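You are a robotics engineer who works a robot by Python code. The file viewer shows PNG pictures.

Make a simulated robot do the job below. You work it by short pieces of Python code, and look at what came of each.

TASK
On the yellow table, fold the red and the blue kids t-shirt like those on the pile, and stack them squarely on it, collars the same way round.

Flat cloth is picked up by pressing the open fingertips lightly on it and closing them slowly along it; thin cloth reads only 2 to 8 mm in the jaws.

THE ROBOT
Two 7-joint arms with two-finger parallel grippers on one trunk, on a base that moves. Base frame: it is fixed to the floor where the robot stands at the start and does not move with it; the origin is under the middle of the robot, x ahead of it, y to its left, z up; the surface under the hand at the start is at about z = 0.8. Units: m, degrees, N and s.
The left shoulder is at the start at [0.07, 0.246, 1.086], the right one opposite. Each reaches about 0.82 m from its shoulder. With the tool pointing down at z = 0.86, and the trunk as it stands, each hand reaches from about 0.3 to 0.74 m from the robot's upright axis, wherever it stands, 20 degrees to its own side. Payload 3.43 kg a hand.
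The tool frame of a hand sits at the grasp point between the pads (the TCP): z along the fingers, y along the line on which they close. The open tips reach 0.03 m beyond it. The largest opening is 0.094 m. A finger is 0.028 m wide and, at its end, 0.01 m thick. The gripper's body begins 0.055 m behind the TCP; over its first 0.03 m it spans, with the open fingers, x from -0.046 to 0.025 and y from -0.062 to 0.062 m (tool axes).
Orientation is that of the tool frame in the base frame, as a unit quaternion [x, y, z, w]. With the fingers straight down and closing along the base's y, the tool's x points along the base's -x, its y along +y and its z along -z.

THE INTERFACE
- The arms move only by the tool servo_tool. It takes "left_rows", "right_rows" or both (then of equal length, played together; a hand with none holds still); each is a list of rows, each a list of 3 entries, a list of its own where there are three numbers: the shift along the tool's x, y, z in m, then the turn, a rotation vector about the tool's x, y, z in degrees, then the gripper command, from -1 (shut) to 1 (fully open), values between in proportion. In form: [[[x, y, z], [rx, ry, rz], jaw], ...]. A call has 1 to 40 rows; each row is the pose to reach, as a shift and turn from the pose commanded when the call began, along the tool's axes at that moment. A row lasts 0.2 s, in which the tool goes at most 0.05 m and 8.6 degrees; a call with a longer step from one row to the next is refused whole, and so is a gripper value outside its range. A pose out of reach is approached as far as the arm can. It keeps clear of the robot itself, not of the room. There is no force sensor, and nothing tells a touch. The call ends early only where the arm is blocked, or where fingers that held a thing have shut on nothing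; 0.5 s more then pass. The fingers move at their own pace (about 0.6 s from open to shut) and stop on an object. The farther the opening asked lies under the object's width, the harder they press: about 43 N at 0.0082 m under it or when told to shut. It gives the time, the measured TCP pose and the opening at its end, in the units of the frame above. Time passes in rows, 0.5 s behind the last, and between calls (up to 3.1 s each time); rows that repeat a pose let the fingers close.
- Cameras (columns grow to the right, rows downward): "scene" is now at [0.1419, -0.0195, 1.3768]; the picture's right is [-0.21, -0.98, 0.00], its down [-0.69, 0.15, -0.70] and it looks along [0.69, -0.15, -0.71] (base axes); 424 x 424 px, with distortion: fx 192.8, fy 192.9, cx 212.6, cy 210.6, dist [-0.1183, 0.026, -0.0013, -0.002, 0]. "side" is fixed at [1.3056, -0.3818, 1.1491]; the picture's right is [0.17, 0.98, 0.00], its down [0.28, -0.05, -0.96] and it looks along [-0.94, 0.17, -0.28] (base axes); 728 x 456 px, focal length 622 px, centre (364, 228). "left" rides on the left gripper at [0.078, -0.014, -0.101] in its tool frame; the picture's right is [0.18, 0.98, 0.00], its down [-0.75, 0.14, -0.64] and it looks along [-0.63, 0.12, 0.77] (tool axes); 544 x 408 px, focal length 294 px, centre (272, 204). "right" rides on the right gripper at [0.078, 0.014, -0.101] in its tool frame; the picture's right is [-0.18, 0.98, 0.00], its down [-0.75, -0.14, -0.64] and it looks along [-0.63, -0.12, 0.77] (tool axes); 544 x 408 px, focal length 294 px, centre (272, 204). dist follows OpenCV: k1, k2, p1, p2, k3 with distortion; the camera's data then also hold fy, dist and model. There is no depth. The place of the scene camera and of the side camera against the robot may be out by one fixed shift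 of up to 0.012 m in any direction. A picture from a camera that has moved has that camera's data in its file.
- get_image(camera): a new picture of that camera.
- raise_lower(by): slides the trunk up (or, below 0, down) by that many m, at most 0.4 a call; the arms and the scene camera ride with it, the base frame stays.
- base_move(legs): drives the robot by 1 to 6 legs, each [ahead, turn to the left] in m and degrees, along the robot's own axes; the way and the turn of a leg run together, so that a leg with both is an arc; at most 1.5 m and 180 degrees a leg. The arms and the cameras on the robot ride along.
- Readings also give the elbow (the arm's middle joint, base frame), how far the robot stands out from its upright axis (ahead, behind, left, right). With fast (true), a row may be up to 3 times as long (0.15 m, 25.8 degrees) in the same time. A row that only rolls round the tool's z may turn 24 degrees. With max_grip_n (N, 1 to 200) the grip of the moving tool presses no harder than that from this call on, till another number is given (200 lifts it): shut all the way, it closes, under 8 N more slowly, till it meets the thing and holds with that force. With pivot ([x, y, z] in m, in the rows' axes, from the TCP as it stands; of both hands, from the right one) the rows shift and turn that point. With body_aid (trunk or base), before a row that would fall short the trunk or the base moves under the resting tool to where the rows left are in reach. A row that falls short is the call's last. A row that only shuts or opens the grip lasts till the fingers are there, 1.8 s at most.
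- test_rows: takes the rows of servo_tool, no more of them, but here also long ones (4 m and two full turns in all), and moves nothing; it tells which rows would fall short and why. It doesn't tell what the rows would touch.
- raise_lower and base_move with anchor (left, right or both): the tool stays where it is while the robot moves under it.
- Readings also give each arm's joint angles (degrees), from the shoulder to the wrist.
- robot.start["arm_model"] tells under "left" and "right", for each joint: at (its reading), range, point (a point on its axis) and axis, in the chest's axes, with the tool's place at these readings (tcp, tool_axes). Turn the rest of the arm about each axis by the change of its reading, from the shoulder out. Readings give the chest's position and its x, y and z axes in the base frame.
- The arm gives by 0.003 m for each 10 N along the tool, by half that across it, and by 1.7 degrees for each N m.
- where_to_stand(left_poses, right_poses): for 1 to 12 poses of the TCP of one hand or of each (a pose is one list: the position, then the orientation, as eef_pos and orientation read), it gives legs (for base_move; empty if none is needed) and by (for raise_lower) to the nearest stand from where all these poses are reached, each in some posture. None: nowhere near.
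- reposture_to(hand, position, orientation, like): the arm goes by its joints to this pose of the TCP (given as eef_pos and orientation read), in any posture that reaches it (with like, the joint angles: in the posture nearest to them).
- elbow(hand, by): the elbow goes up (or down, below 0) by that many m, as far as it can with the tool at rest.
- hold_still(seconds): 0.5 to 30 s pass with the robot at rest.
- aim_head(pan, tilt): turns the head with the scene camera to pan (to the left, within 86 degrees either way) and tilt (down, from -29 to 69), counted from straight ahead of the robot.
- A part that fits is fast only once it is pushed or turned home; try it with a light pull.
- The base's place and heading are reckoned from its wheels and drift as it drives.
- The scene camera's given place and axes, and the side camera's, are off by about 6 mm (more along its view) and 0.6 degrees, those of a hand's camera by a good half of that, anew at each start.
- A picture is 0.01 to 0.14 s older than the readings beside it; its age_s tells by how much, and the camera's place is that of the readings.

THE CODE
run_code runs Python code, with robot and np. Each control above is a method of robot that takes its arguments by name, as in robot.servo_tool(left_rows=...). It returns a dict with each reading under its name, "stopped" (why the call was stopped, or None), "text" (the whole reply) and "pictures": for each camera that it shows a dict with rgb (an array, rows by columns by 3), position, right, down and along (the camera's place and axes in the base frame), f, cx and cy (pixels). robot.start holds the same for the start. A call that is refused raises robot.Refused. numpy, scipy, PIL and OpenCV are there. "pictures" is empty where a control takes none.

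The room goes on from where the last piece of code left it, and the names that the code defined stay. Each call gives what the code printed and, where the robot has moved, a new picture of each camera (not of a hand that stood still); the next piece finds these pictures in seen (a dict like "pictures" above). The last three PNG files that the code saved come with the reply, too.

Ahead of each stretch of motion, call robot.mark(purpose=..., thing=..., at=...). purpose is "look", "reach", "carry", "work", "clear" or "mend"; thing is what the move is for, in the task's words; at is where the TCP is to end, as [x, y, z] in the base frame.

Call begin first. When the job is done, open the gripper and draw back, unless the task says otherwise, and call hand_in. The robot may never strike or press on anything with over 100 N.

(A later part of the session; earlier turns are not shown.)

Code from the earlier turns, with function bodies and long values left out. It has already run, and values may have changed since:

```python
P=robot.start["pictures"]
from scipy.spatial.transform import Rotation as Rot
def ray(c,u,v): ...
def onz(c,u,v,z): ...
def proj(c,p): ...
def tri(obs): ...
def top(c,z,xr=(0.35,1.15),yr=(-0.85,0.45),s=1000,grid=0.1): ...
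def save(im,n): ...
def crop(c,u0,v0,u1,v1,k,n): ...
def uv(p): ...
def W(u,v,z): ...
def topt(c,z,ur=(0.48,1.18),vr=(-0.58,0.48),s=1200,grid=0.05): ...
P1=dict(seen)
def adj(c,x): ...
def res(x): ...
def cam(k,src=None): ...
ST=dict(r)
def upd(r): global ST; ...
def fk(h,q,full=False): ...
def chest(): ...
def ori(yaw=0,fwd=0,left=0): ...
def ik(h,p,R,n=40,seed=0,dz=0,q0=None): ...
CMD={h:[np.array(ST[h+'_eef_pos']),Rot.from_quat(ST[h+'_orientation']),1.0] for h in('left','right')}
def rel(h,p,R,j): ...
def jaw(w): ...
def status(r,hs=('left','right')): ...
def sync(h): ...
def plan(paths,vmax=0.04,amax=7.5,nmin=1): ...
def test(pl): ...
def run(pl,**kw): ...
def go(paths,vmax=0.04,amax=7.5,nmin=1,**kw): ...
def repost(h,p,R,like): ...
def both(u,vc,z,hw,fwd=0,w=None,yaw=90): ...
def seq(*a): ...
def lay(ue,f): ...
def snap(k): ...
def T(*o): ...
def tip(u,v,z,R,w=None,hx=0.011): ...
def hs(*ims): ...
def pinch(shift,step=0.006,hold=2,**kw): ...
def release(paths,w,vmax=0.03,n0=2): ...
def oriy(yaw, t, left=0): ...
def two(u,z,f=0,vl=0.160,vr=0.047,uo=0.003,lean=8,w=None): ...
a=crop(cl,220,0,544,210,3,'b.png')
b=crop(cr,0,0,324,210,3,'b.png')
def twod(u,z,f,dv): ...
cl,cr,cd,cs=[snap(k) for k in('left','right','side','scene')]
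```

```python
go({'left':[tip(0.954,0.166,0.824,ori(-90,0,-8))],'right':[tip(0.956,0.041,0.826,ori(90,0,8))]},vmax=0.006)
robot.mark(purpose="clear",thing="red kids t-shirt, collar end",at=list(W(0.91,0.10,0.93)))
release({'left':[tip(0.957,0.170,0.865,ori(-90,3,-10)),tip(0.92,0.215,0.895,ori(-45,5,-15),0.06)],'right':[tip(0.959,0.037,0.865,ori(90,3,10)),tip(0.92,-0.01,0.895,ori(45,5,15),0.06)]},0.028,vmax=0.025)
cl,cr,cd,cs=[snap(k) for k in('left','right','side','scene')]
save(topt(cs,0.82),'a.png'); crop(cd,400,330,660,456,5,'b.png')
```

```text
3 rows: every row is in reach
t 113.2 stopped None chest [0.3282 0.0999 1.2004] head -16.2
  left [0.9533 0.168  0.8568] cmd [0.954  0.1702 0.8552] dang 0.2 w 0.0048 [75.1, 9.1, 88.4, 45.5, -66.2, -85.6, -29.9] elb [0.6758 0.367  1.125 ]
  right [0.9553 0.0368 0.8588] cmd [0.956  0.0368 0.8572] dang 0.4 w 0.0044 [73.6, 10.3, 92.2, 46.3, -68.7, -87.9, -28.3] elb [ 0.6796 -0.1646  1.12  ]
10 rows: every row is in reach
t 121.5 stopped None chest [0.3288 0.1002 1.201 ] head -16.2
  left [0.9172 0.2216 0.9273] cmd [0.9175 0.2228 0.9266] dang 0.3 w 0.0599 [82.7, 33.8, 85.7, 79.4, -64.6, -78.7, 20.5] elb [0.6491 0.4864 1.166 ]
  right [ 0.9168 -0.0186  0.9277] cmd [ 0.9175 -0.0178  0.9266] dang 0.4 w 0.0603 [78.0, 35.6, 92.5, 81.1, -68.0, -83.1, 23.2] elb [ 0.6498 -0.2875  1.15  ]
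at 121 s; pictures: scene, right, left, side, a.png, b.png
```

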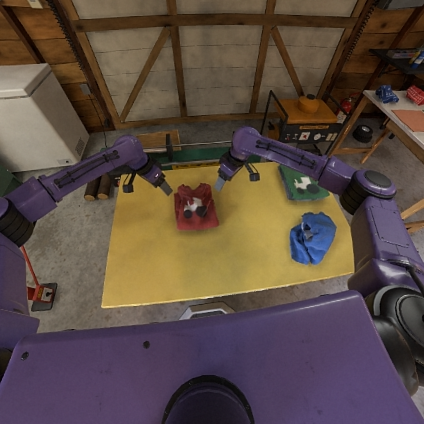

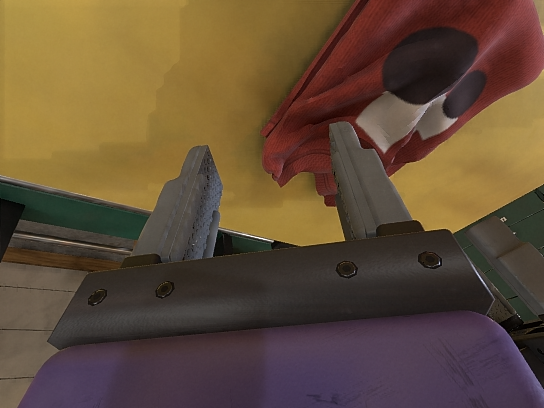

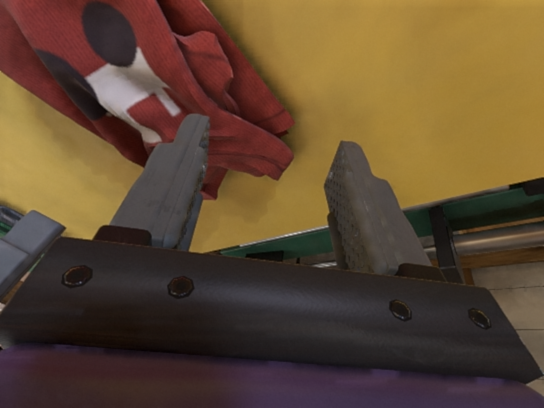

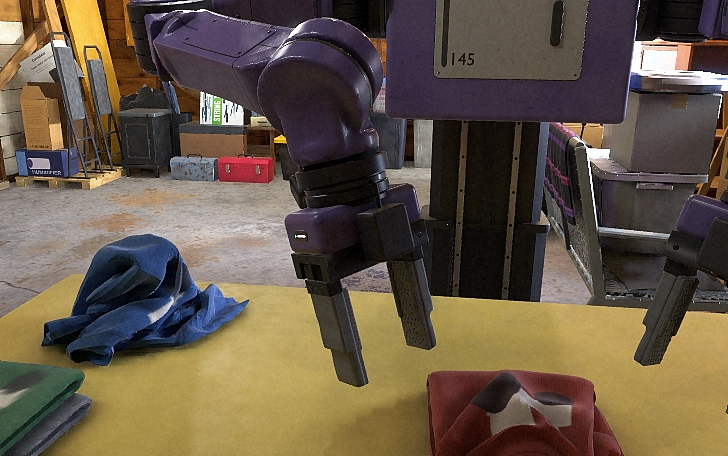

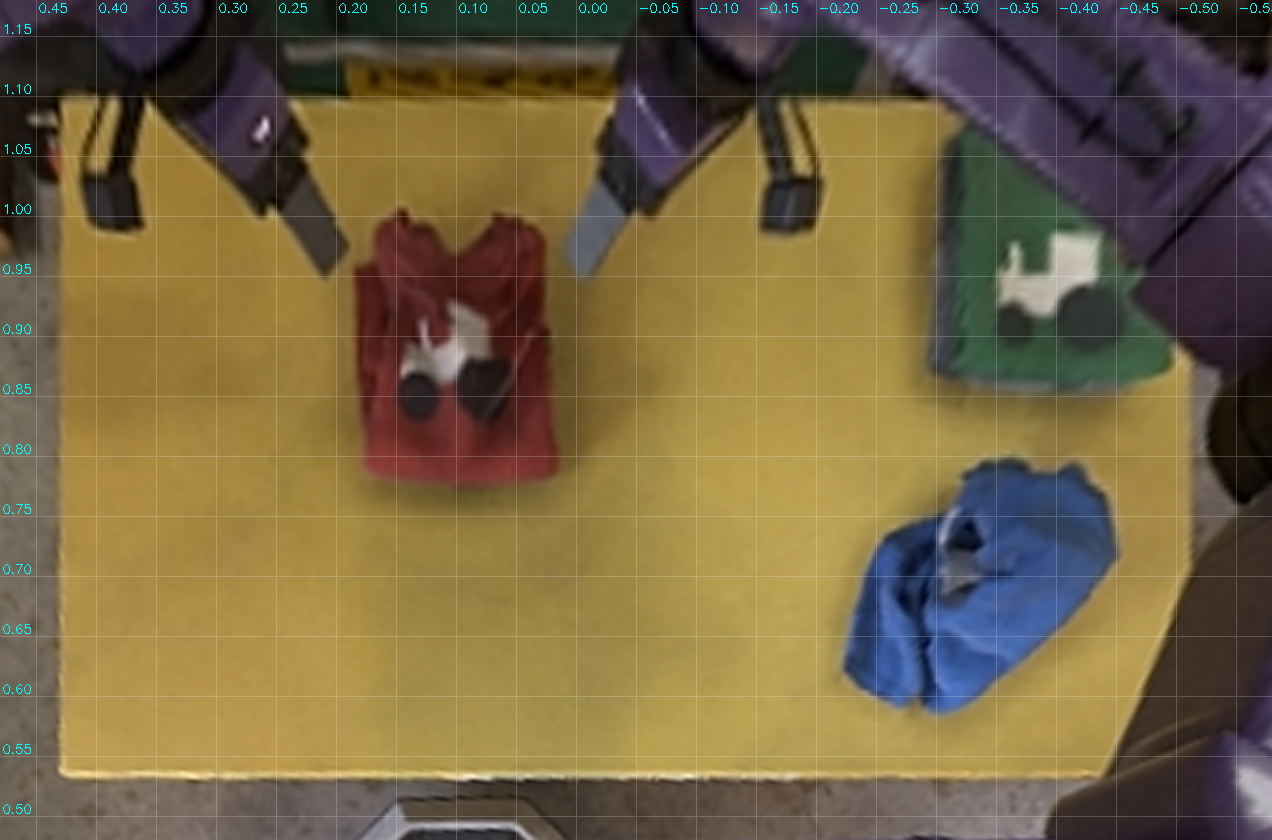

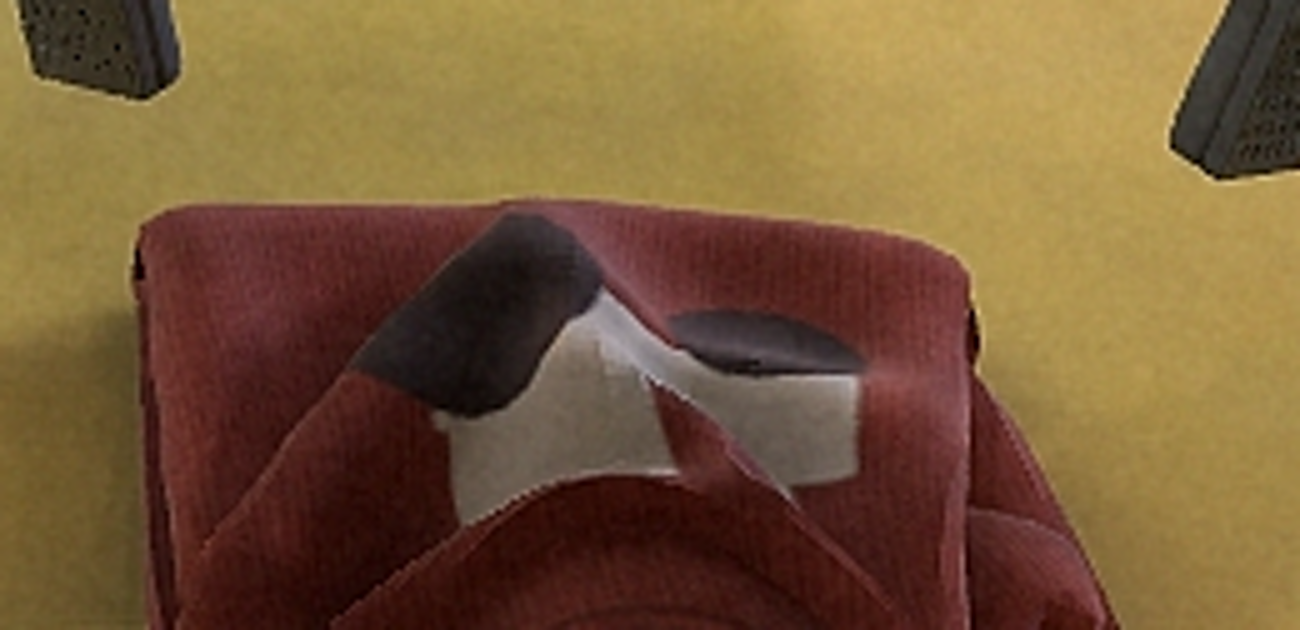

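```python
SL,SR=ori(0,0,-12),ori(0,0,12)
robot.mark(purpose="reach",thing="folded red kids t-shirt",at=list(W(0.93,0.10,0.837)))
go({'left':[tip(0.93,0.172,0.86,SL,0.06)],'right':[tip(0.93,0.031,0.86,SR,0.056)]})
cl,cr,cd,cs=[snap(k) for k in('left','right','side','scene')]
save(hs(topt(cl,0.815,(0.80,1.03),(0.04,0.24),2800,0.02),topt(cr,0.815,(0.80,1.03),(-0.04,0.16),2800,0.02)),'a.png')
```

```text
7 rows: every row is in reach
t 123.5 stopped None chest [0.3281 0.1    1.1992] head -16.2
  left [0.9296 0.177  0.8902] cmd [0.93   0.1782 0.8893] dang 0.2 w 0.0599 [82.7, 19.5, 80.0, 63.0, -58.3, -80.2, 63.6] elb [0.6747 0.4189 1.158 ]
  right [0.9296 0.0243 0.8907] cmd [0.93   0.0248 0.8893] dang 0.2 w 0.0573 [79.5, 21.9, 85.7, 65.0, -62.5, -83.5, 66.4] elb [ 0.6763 -0.223   1.146 ]
at 123 s; pictures: scene, right, left, side, a.png
```

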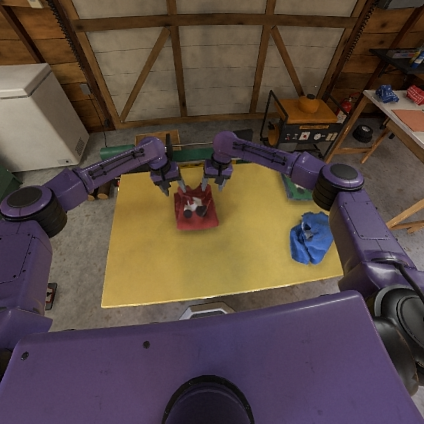

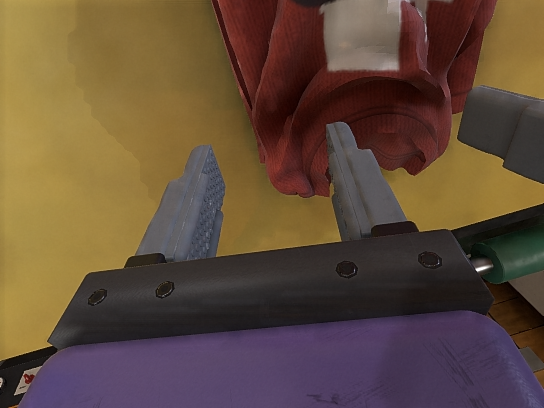

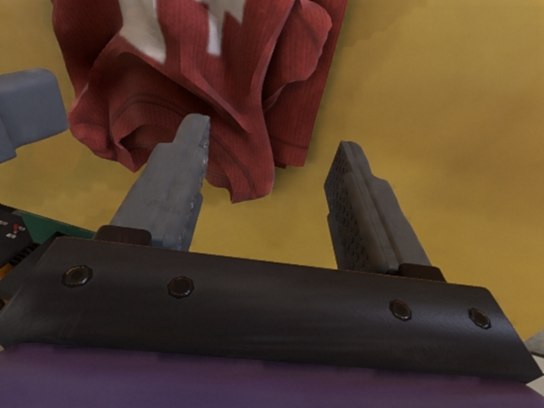

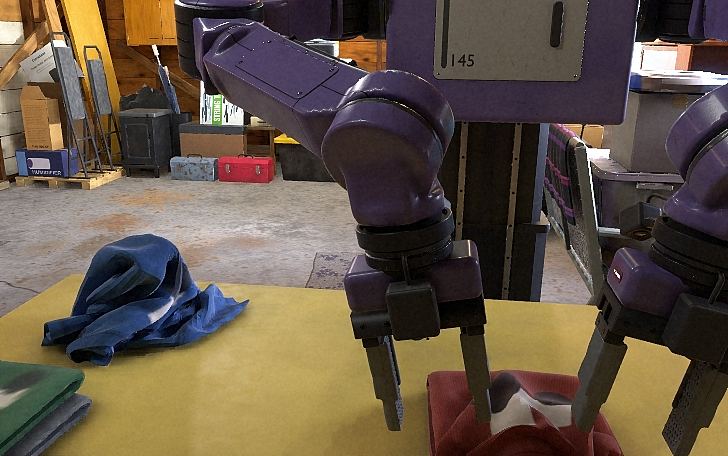

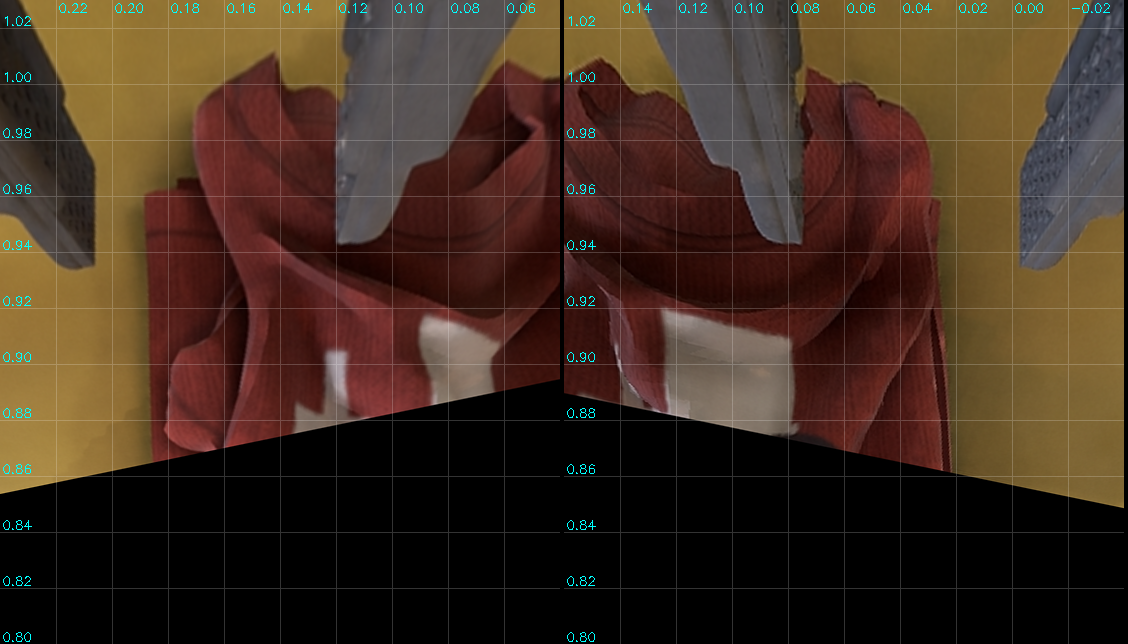

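```python
go({'left':[tip(0.93,0.1665,0.825,SL,0.063),tip(0.93,0.1665,0.809,SL)],'right':[tip(0.93,0.0405,0.825,SR,0.052),tip(0.93,0.0405,0.808,SR)]},vmax=[0.02,0.007])
pinch({'left':(0,0.0,-0.0065),'right':(0,-0.001,-0.0055)},step=0.007)
save(np.hstack([snap(k)['rgb'] for k in('left','right')]),'a.png')
robot.mark(purpose="carry",thing="folded red kids t-shirt",at=list(W(1.0,-0.385,0.89)))
go({'left':[tip(0.928,0.1675,0.86,SL)],'right':[tip(0.928,0.0385,0.86,SR)]},vmax=0.015)
```

```text
5 rows: every row is in reach
t 124.8 stopped None chest [0.3283 0.1002 1.1993] head -16.2
  left [0.9295 0.1713 0.8396] cmd [0.93   0.1727 0.8383] dang 0.1 w 0.0629 [78.3, 15.6, 77.7, 56.7, -60.3, -74.5, 58.8] elb [0.6742 0.4    1.135 ]
  right [0.9297 0.0334 0.8388] cmd [0.93   0.0343 0.8373] dang 0.2 w 0.0518 [75.5, 17.5, 83.1, 58.2, -64.8, -77.3, 61.6] elb [ 0.6763 -0.2022  1.124 ]
t 137.9 stopped None chest [0.3265 0.1006 1.2003] head -16.2
  left [0.9287 0.172  0.8342] cmd [0.93   0.1727 0.8318] dang 0.3 w 0.0019 [76.7, 15.4, 79.2, 55.8, -61.9, -74.3, 58.3] elb [0.6735 0.3987 1.129 ]
  right [0.9288 0.0338 0.8387] cmd [0.93   0.0333 0.8318] dang 0.3 w 0.0063 [74.1, 17.6, 85.3, 58.1, -66.7, -78.0, 61.8] elb [ 0.6741 -0.2018  1.12  ]
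4 rows: every row is in reach
t 139.3 stopped None chest [0.3285 0.1002 1.1993] head -16.2
  left [0.9276 0.1725 0.8905] cmd [0.928  0.1737 0.8893] dang 0.3 w 0.0019 [82.7, 19.4, 80.0, 63.7, -58.7, -79.7, 64.3] elb [0.6747 0.4189 1.158 ]
  right [0.9277 0.0317 0.891 ] cmd [0.928  0.0323 0.8893] dang 0.4 w 0.0052 [80.3, 21.1, 84.4, 65.3, -62.2, -82.7, 67.1] elb [ 0.6774 -0.2196  1.149 ]
at 140 s; pictures: scene, right, left, side, a.png
```

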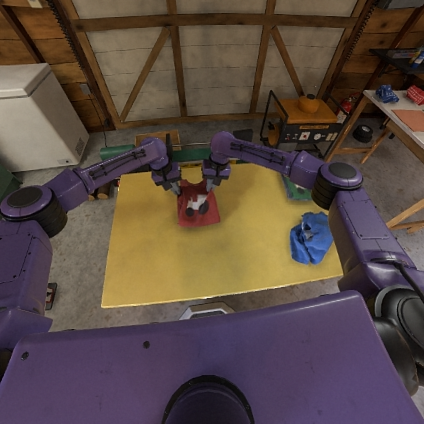

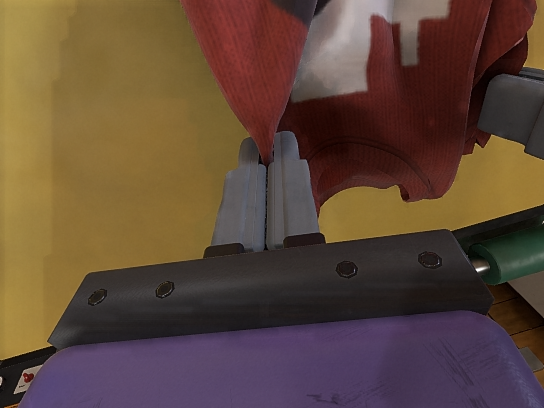

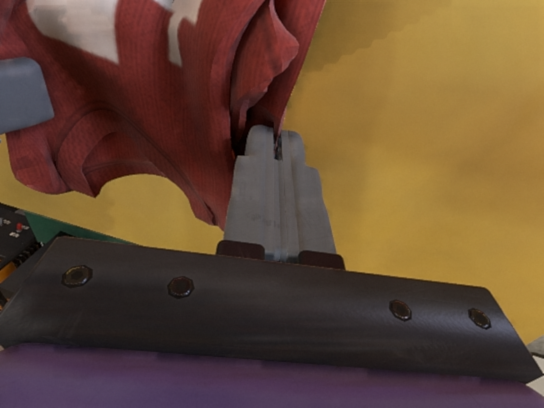

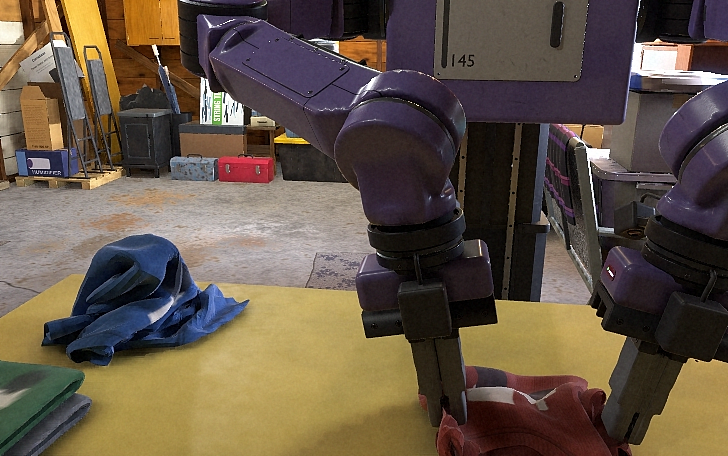

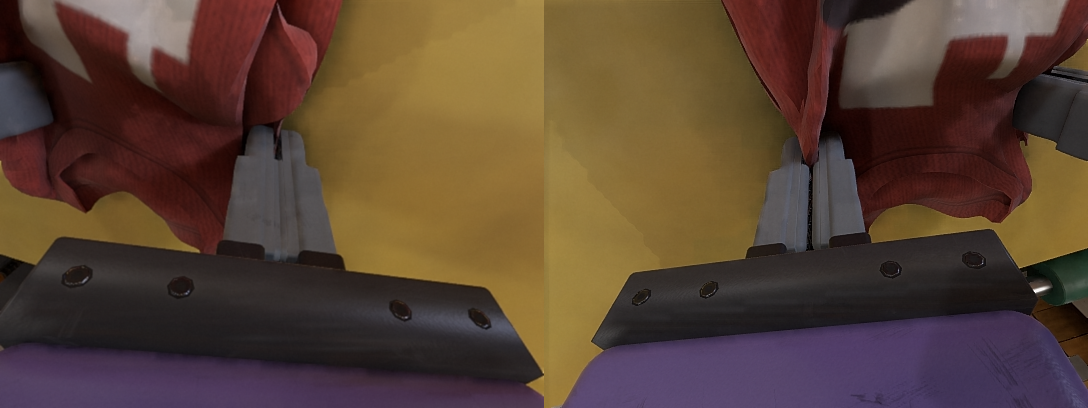

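```python
cl,cr,cd,cs=[snap(k) for k in('left','right','side','scene')]
crop(cd,400,330,680,456,5,'a.png'); crop(cs,160,165,235,240,12,'b.png')
a=crop(cl,0,0,340,260,3,'c.png'); b=crop(cr,170,0,544,260,3,'c.png'); save(hs(a,b)[::1],'c.png')
```

```text
at 141 s; pictures: a.png, b.png
```

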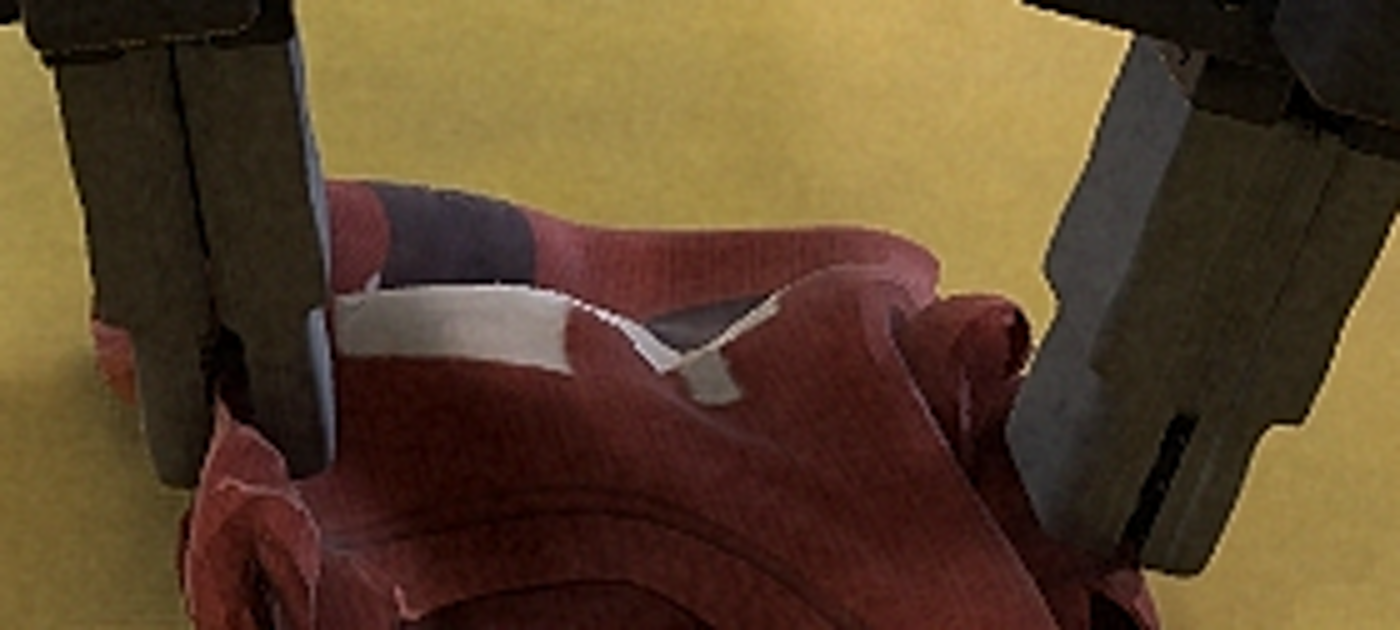

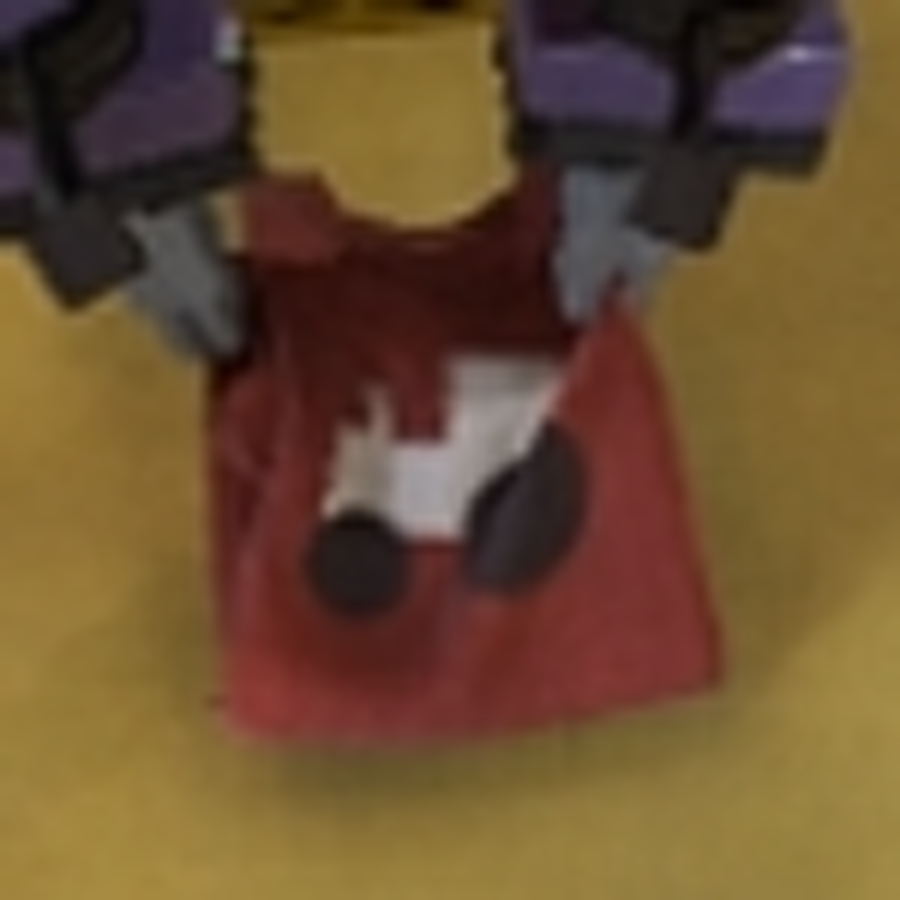

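```python
d0=cam('side',P); d1=cam('side',P1)
a=crop(d0,340,140,500,300,4,'a.png'); b=crop(d1,400,180,560,310,4,'a.png'); save(hs(a,b),'a.png')
crop(cam('scene',P1),300,60,424,300,4,'b.png'); crop(cs,300,60,424,300,4,'c.png')
print(ST['stands out'])
```

```text
[0.66, 0.27, 0.39, 0.39]
at 141 s; pictures: a.png, b.png, c.png
```

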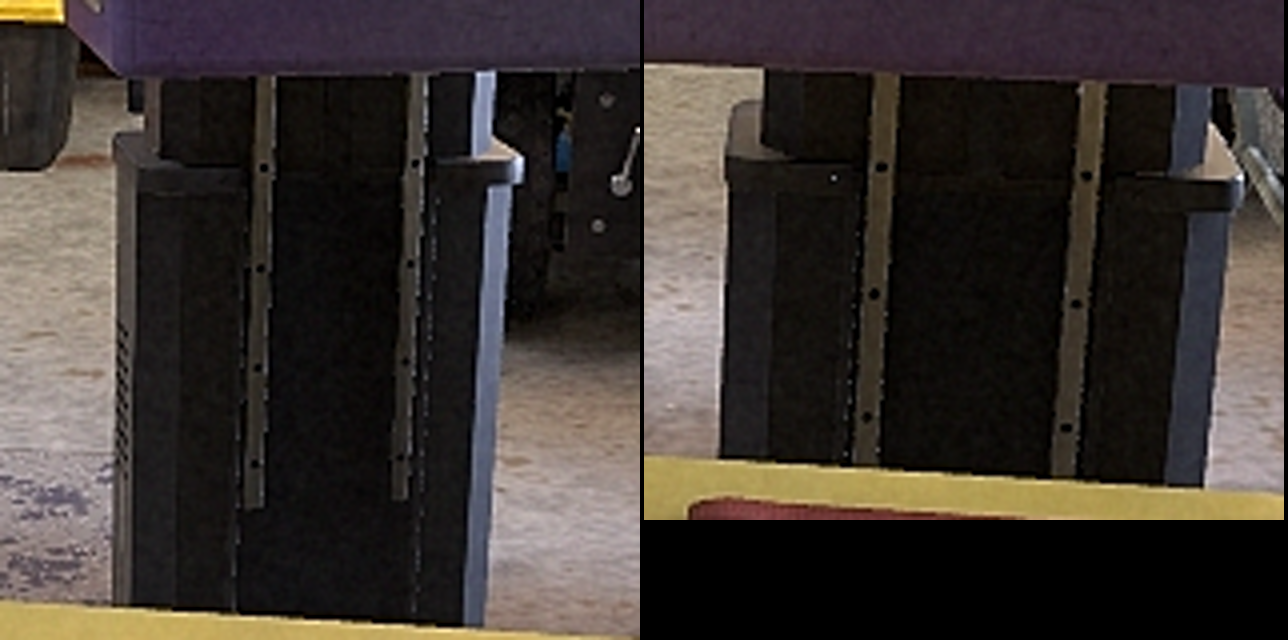

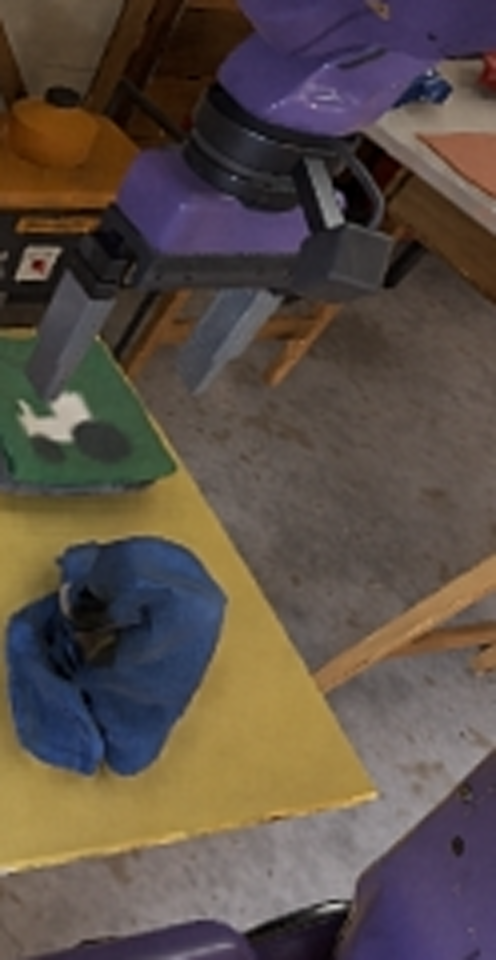

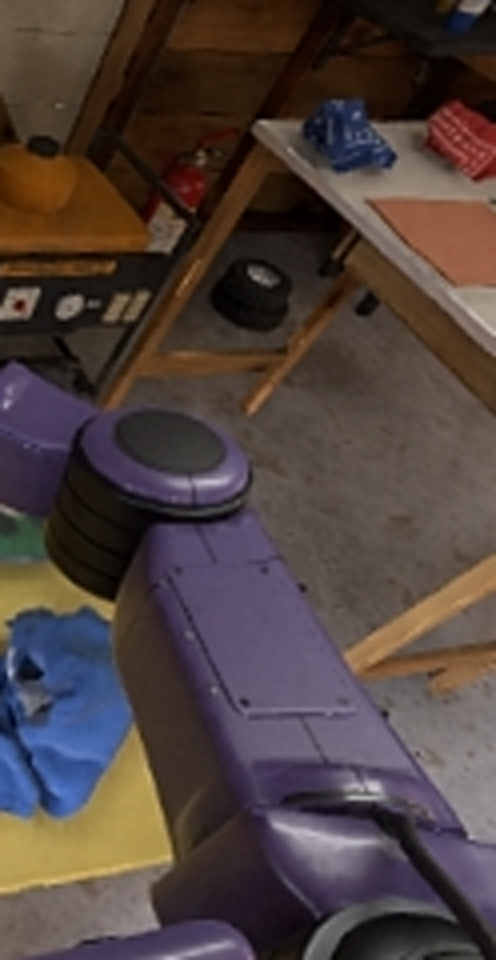

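```python
def inrobot(c,x,y,hd):
    R=Rot.from_rotvec([0,0,np.radians(hd)]).inv(); d=dict(c)
    d['position']=R.apply(c['position']-[x,y,0])
    for k in('right','down','along'): d[k]=R.apply(c[k])
    return d
a0=inrobot(d0,0,0,0); a1=inrobot(d1,0.3432,0.0009,-16.2)
for (p,q) in [((263,168),(880,168)),((415,163),(1086,176)),((122,132),(740,102)),((518,160),(1240,180))]:
    print(tri([(a0,340+p[0]/4-.5,140+p[1]/4-.5),(a1,400+(q[0]-644)/4-.5,180+q[1]/4-.5)]))
s1=cam('scene',P1)
print('other table foot',uv(onz(s1,300+315/4,60+690/4,0)),uv(onz(s1,300+128/4,60+375/4,0)))
for z in(0.7,0.8,0.9): print('top',z,uv(onz(cs,300+255/4,60+123/4,z)),uv(onz(cs,424,60+360/4,z)))
for z in(0.84,0.85): print(z,uv(onz(cam('side',P1),84,373,z)))
r1=cam('right',P1)
print('green near-left corner',T((d1,83,372),(r1,235,146)), 'grey',T((d1,91,400),(r1,246,144)))
```

```text
(array([-0.0612, -0.0444,  0.8351]), [0.0001, 0.0001])
(array([-0.063 ,  0.0467,  0.8354]), [0.0001, 0.0001])
(array([-0.158 , -0.1095,  0.8376]), [0.0002, 0.0002])
(array([-0.0892,  0.1186,  0.8297]), [0.0004, 0.0004])
other table foot [ 0.8957 -1.4083  0.    ] [ 1.8557 -1.4255  0.    ]
top 0.7 [ 2.0713 -1.5684  0.7   ] [ 1.2404 -1.5285  0.7   ]
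top 0.8 [ 1.8612 -1.3538  0.8   ] [ 1.138  -1.3191  0.8   ]
top 0.9 [ 1.651  -1.1393  0.9   ] [ 1.0355 -1.1098  0.9   ]
0.84 [ 0.8683 -0.308   0.84  ]
0.85 [ 0.8842 -0.2974  0.85  ]
green near-left corner (array([ 0.8651, -0.3069,  0.8384]), [0.0038, 0.0038]) grey (array([ 0.8761, -0.2957,  0.8162]), [0.0033, 0.0033])
at 141 s; pictures: none, as the robot has not moved
```

```python
def side2(u,z,f,vc=0.103,hw=0.0645,w=None,lean=12):
    return {'left':tip(u,vc+hw,z,ori(0,f,-lean),w),'right':tip(u,vc-hw,z,ori(0,f,lean),w)}
go(seq(side2(0.91,0.92,-8),side2(0.885,0.99,-16)),vmax=0.02)
cl,cr,cd,cs=[snap(k) for k in('left','right','side','scene')]
crop(cd,390,170,670,456,3,'a.png')
```

```text
7 rows: every row is in reach
t 143.1 stopped None chest [0.3283 0.1003 1.1997] head -16.2
  left [0.8924 0.1726 1.0226] cmd [0.8931 0.1737 1.0212] dang 0.2 w 0.0019 [95.3, 18.9, 81.1, 62.7, -27.7, -108.7, 78.4] elb [0.6775 0.4166 1.221 ]
  right [0.8929 0.0328 1.0226] cmd [0.8931 0.0323 1.0212] dang 0.3 w 0.0052 [92.2, 20.6, 86.6, 64.1, -31.1, -111.8, 82.2] elb [ 0.6828 -0.2169  1.209 ]
at 144 s; pictures: scene, right, left, side, a.png
```

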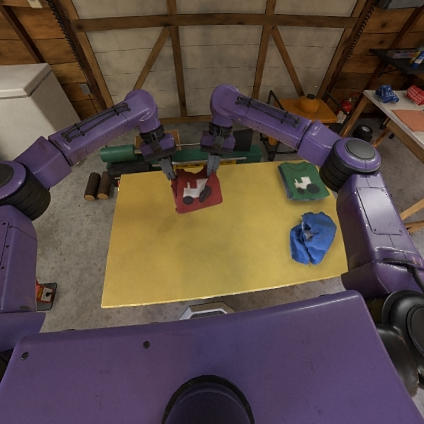

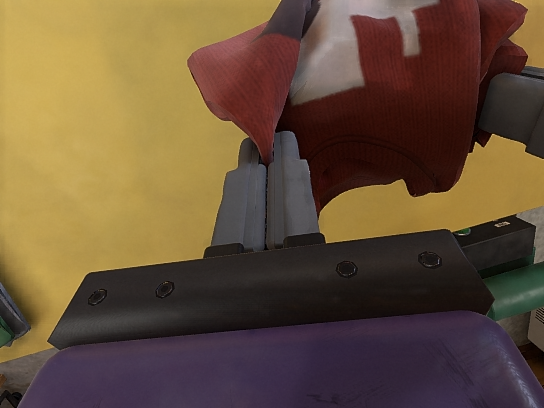

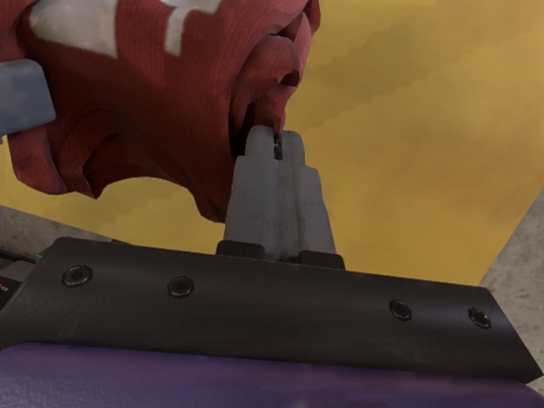

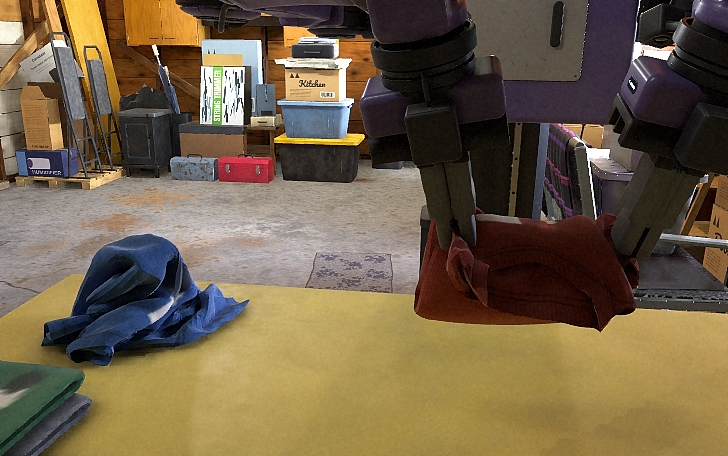

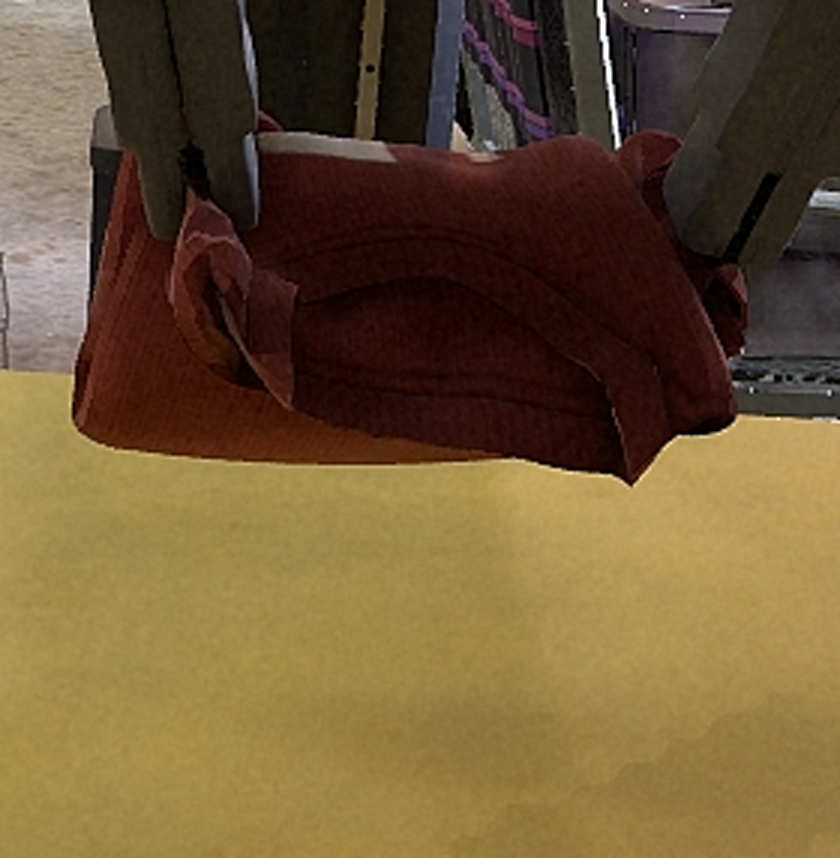

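```python
def ride(fn,**kw):
    old={h:(np.array(ST[h+'_eef_pos']),Rot.from_quat(ST[h+'_orientation'])) for h in CMD}
    r=fn(**kw)
    for h in CMD:
        p,R=np.array(r[h+'_eef_pos']),Rot.from_quat(r[h+'_orientation']); D=R*old[h][1].inv()
        CMD[h][0]=p+D.apply(CMD[h][0]-old[h][0]); CMD[h][1]=D*CMD[h][1]
    status(r); return r
go(seq(side2(0.86,1.07,-14)),vmax=0.025)
ride(robot.base_move,legs=[[0,-80],[0.265,0],[0,67.5]])
cl,cr,cd,cs=[snap(k) for k in('left','right','side','scene')]
save(topt(cs,0.84,(0.6,1.18),(-0.62,0.1),1600),'a.png')
```

```text
4 rows: every row is in reach
t 145.4 stopped None chest [0.3287 0.1004 1.2011] head -16.2
  left [0.8669 0.173  1.1017] cmd [0.8671 0.1737 1.1011] dang 0.3 w 0.0019 [103.1, 23.9, 83.7, 72.4, -22.4, -113.4, 87.5] elb [0.6652 0.44   1.26  ]
  right [0.8676 0.0325 1.102 ] cmd [0.8671 0.0323 1.1011] dang 0.5 w 0.0052 [101.3, 25.0, 86.6, 73.3, -23.8, -115.7, 90.7] elb [ 0.6715 -0.2381  1.253 ]
t 154.2 stopped None chest [ 0.3852 -0.1593  1.1999] head -29.2
  left [ 0.9259 -0.212   1.102 ] cmd [ 0.9263 -0.2114  1.1014] dang 0.3 w 0.0019 [103.5, 23.7, 83.2, 72.3, -22.1, -113.3, 87.6] elb [0.7904 0.0945 1.261 ]
  right [ 0.8944 -0.3485  1.1017] cmd [ 0.8938 -0.3485  1.1008] dang 0.5 w 0.0052 [100.7, 25.1, 87.6, 73.3, -24.0, -116.2, 91.0] elb [ 0.6422 -0.5666  1.25  ]
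at 157 s; pictures: scene, right, left, side, a.png
```

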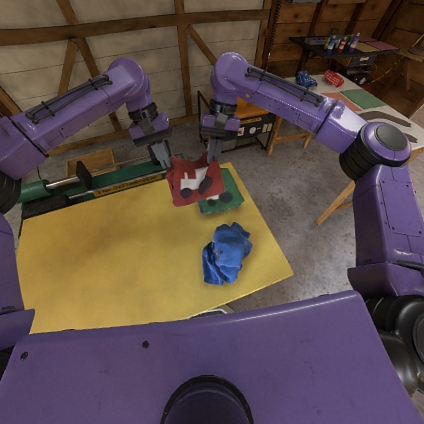

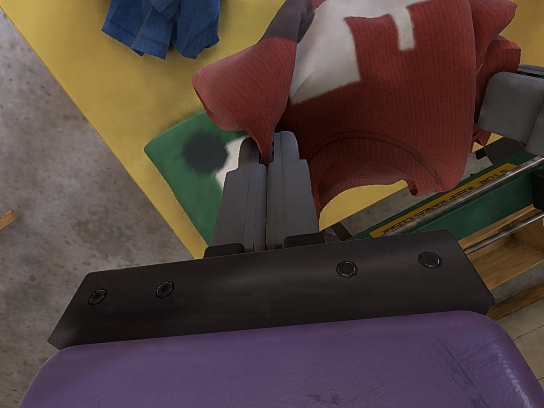

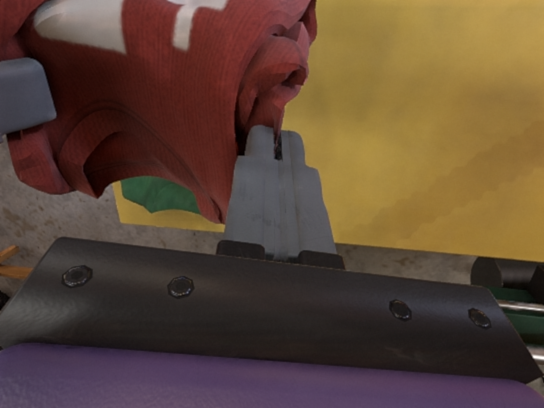

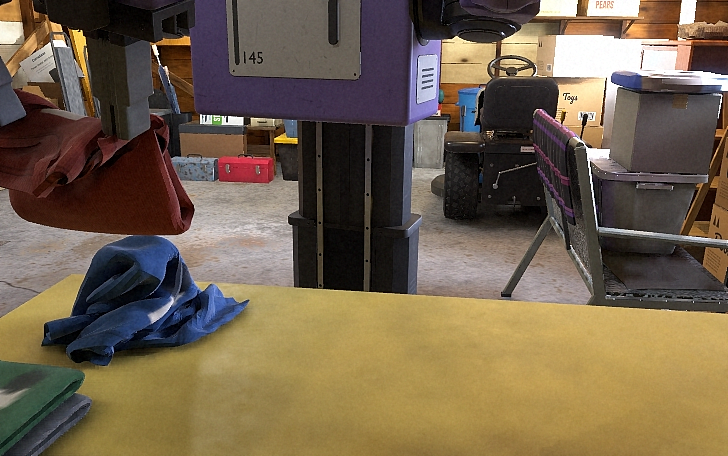

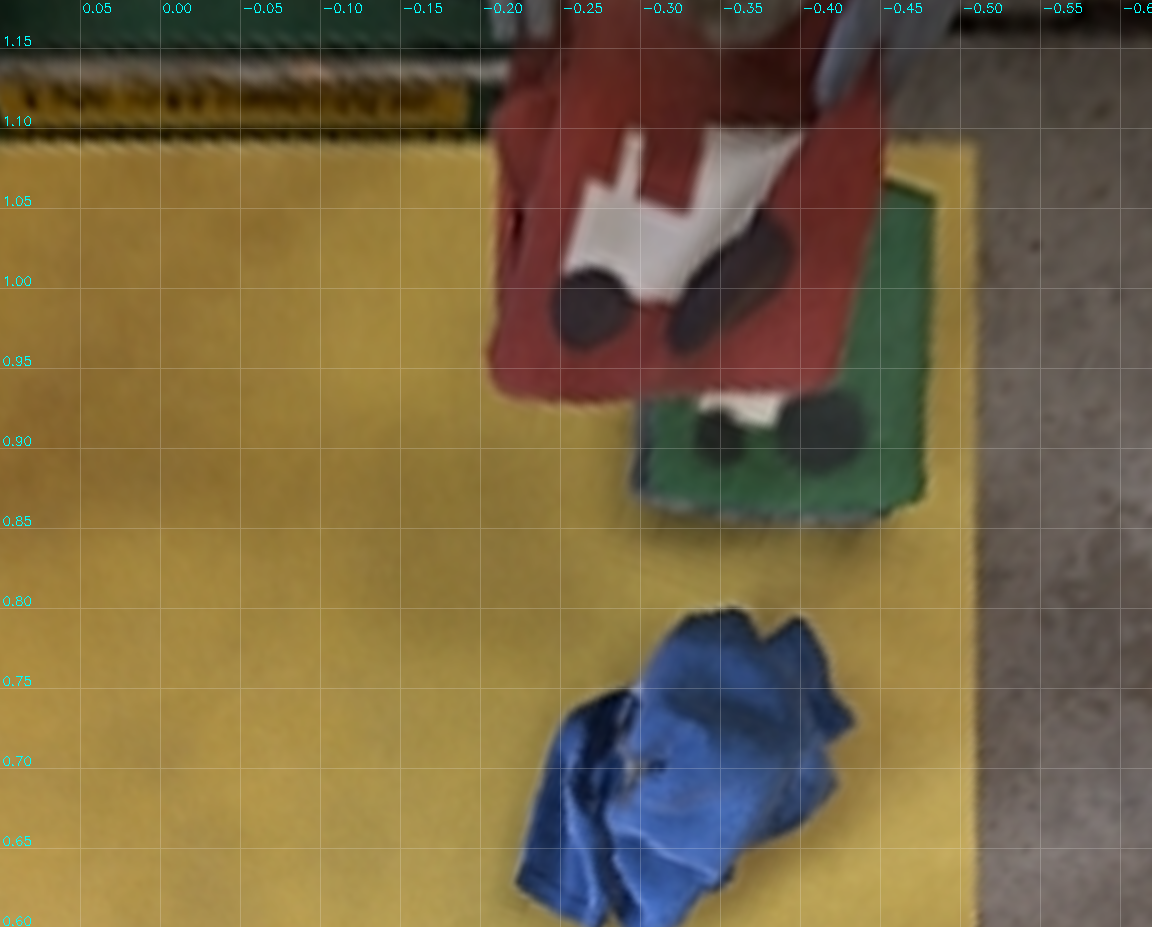

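```python
PV=-0.393
pl=plan(seq(side2(0.955,0.995,-4,PV),side2(0.985,0.92,3,PV),side2(1.011,0.85,8,PV)),vmax=0.025); test(pl)
go(seq(side2(0.955,0.995,-4,PV)),vmax=0.025)
cl,cr,cd,cs=[snap(k) for k in('left','right','side','scene')]
crop(cs,175,145,265,225,10,'a.png'); crop(cd,0,200,200,456,4,'b.png')
```

```text
13 rows: every row is in reach
7 rows: every row is in reach
t 159.0 stopped None chest [ 0.3852 -0.1587  1.2002] head -29.3
  left [ 0.9567 -0.3232  1.0256] cmd [ 0.957  -0.3223  1.025 ] dang 0.4 w 0.0019 [96.6, 5.2, 80.0, 55.9, -42.3, -92.0, 88.7] elb [0.7896 0.0002 1.229 ]
  right [ 0.9562 -0.4641  1.0259] cmd [ 0.957  -0.4637  1.025 ] dang 0.6 w 0.0052 [90.3, 26.6, 91.6, 56.8, -41.6, -112.5, 55.5] elb [ 0.6426 -0.5748  1.203 ]
at 160 s; pictures: scene, right, left, side, a.png, b.png
```

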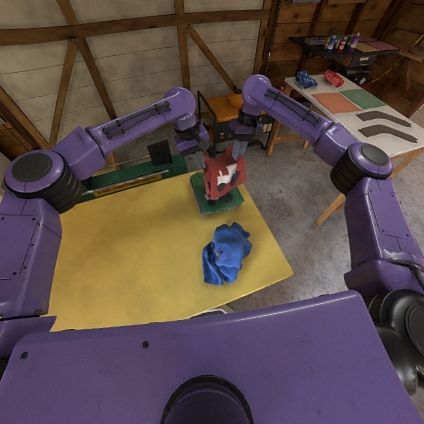

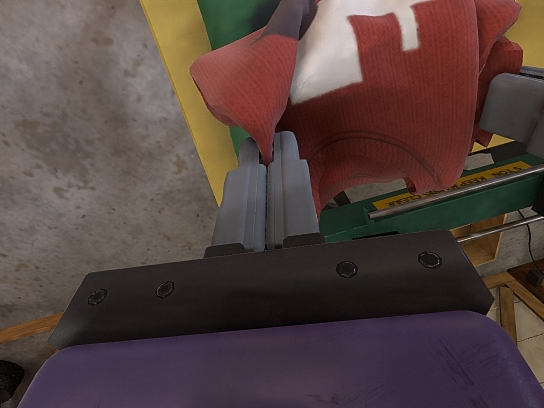

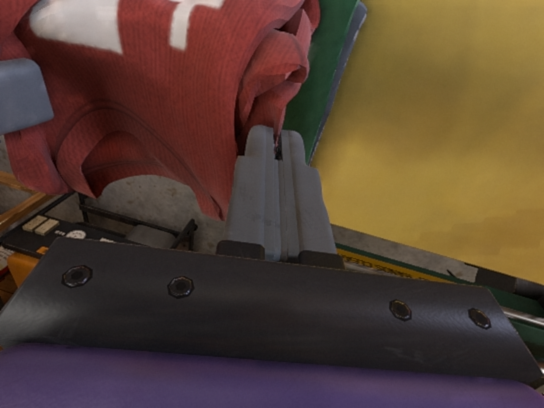

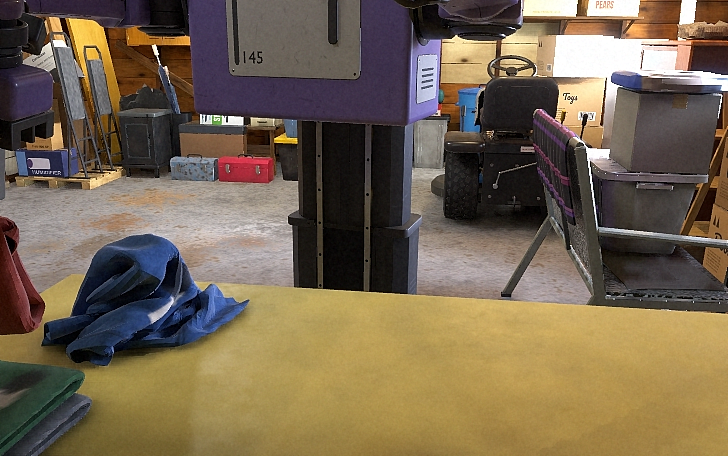

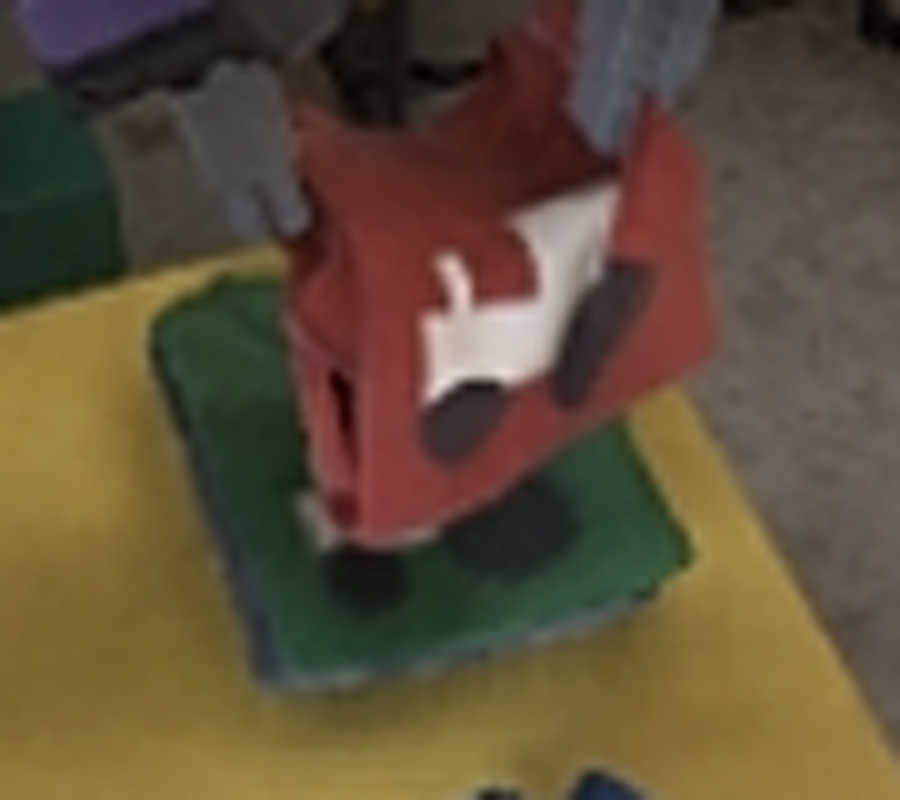

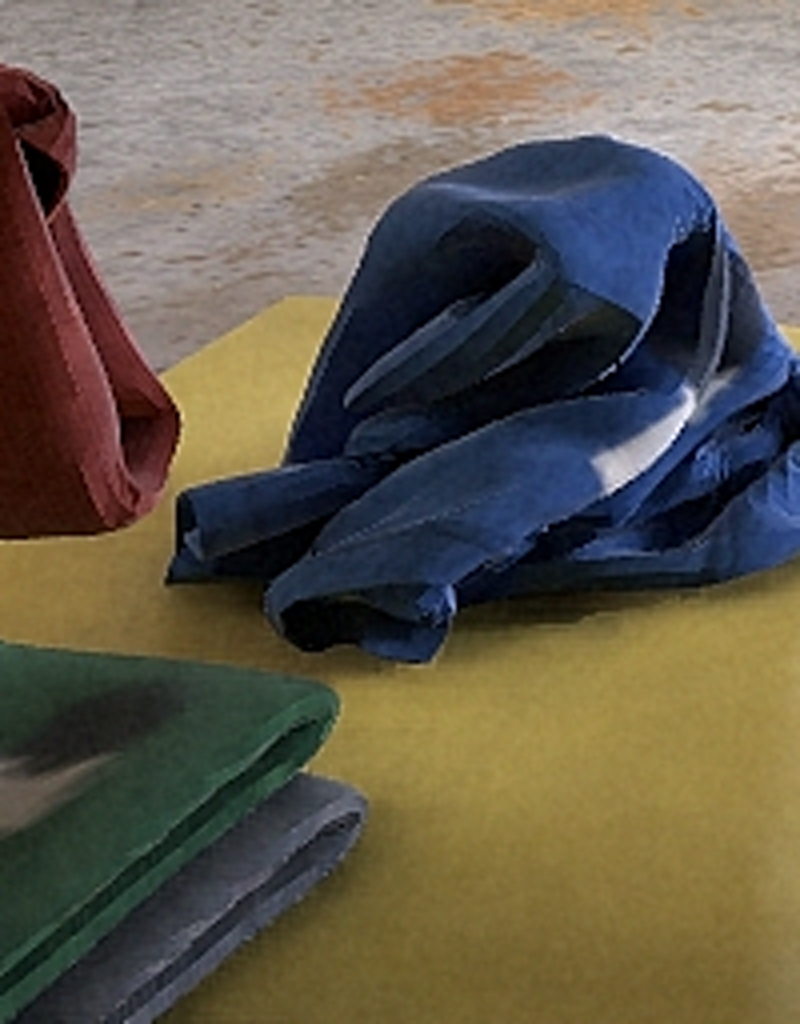

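```python
def sp(x,y): return (175+x/10-.5,145+y/10-.5)
print('red L corner',T((cs,*sp(355,545)),(cd,36,327)))
print('red R corner',T((cs,*sp(715,350)),(cr,190,66)))
print('green L corner',T((cs,*sp(290,665)),(cd,84,373)),T((cs,*sp(290,665)),(cl,358,0)))
for n,p in dict(nl=(285,672),nr=(693,560),fl=(150,325),tipl=(222,272)).items(): print(n,uv(onz(cs,*sp(*p),0.838)))
print('left edge',uv(onz(cl,358,2,0.838)),uv(onz(cl,305,160,0.838)),'right edge',uv(onz(cr,196,0,0.838)),uv(onz(cr,236,155,0.838)))
```

```text
red L corner (array([ 0.8857, -0.3375,  0.8941]), [0.0003, 0.0003])
red R corner (array([ 0.9128, -0.4927,  0.9131]), [0.0018, 0.0018])
green L corner (array([ 0.8742, -0.3057,  0.8439]), [0.0015, 0.0015]) (array([ 0.8824, -0.3074,  0.8326]), [0.0018, 0.0018])
nl [ 0.8762 -0.3053  0.838 ]
nr [ 0.8696 -0.4765  0.838 ]
fl [ 1.0645 -0.3075  0.838 ]
tipl [ 1.0835 -0.3466  0.838 ]
left edge [ 0.8843 -0.3054  0.838 ] [ 1.0297 -0.3097  0.838 ] right edge [ 0.8779 -0.4763  0.838 ] [ 1.0177 -0.4823  0.838 ]
at 160 s; pictures: none, as the robot has not moved
```

```python
go(seq(side2(0.932,0.952,-4,-0.375),side2(0.965,0.922,0,-0.379),side2(0.998,0.885,4,-0.385)),vmax=0.015)
cl,cr,cd,cs=[snap(k) for k in('left','right','side','scene')]
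save(topt(cs,0.85,(0.78,1.14),(-0.56,-0.22),2400,0.02),'a.png'); crop(cd,0,250,200,456,4,'b.png')
```

```text
10 rows: every row is in reach
t 162.7 stopped None chest [ 0.385  -0.1587  1.2016] head -29.3
  left [ 0.9953 -0.3153  0.9161] cmd [ 0.996  -0.3143  0.915 ] dang 0.5 w 0.0019 [86.3, 2.5, 75.5, 48.4, -57.9, -75.6, 77.7] elb [ 0.7861 -0.0123  1.175 ]
  right [ 0.9949 -0.4574  0.9164] cmd [ 0.996  -0.4557  0.915 ] dang 0.8 w 0.0052 [79.1, 20.1, 93.1, 46.4, -59.5, -91.0, 38.8] elb [ 0.6535 -0.5454  1.15  ]
at 165 s; pictures: scene, right, left, side, a.png, b.png
```

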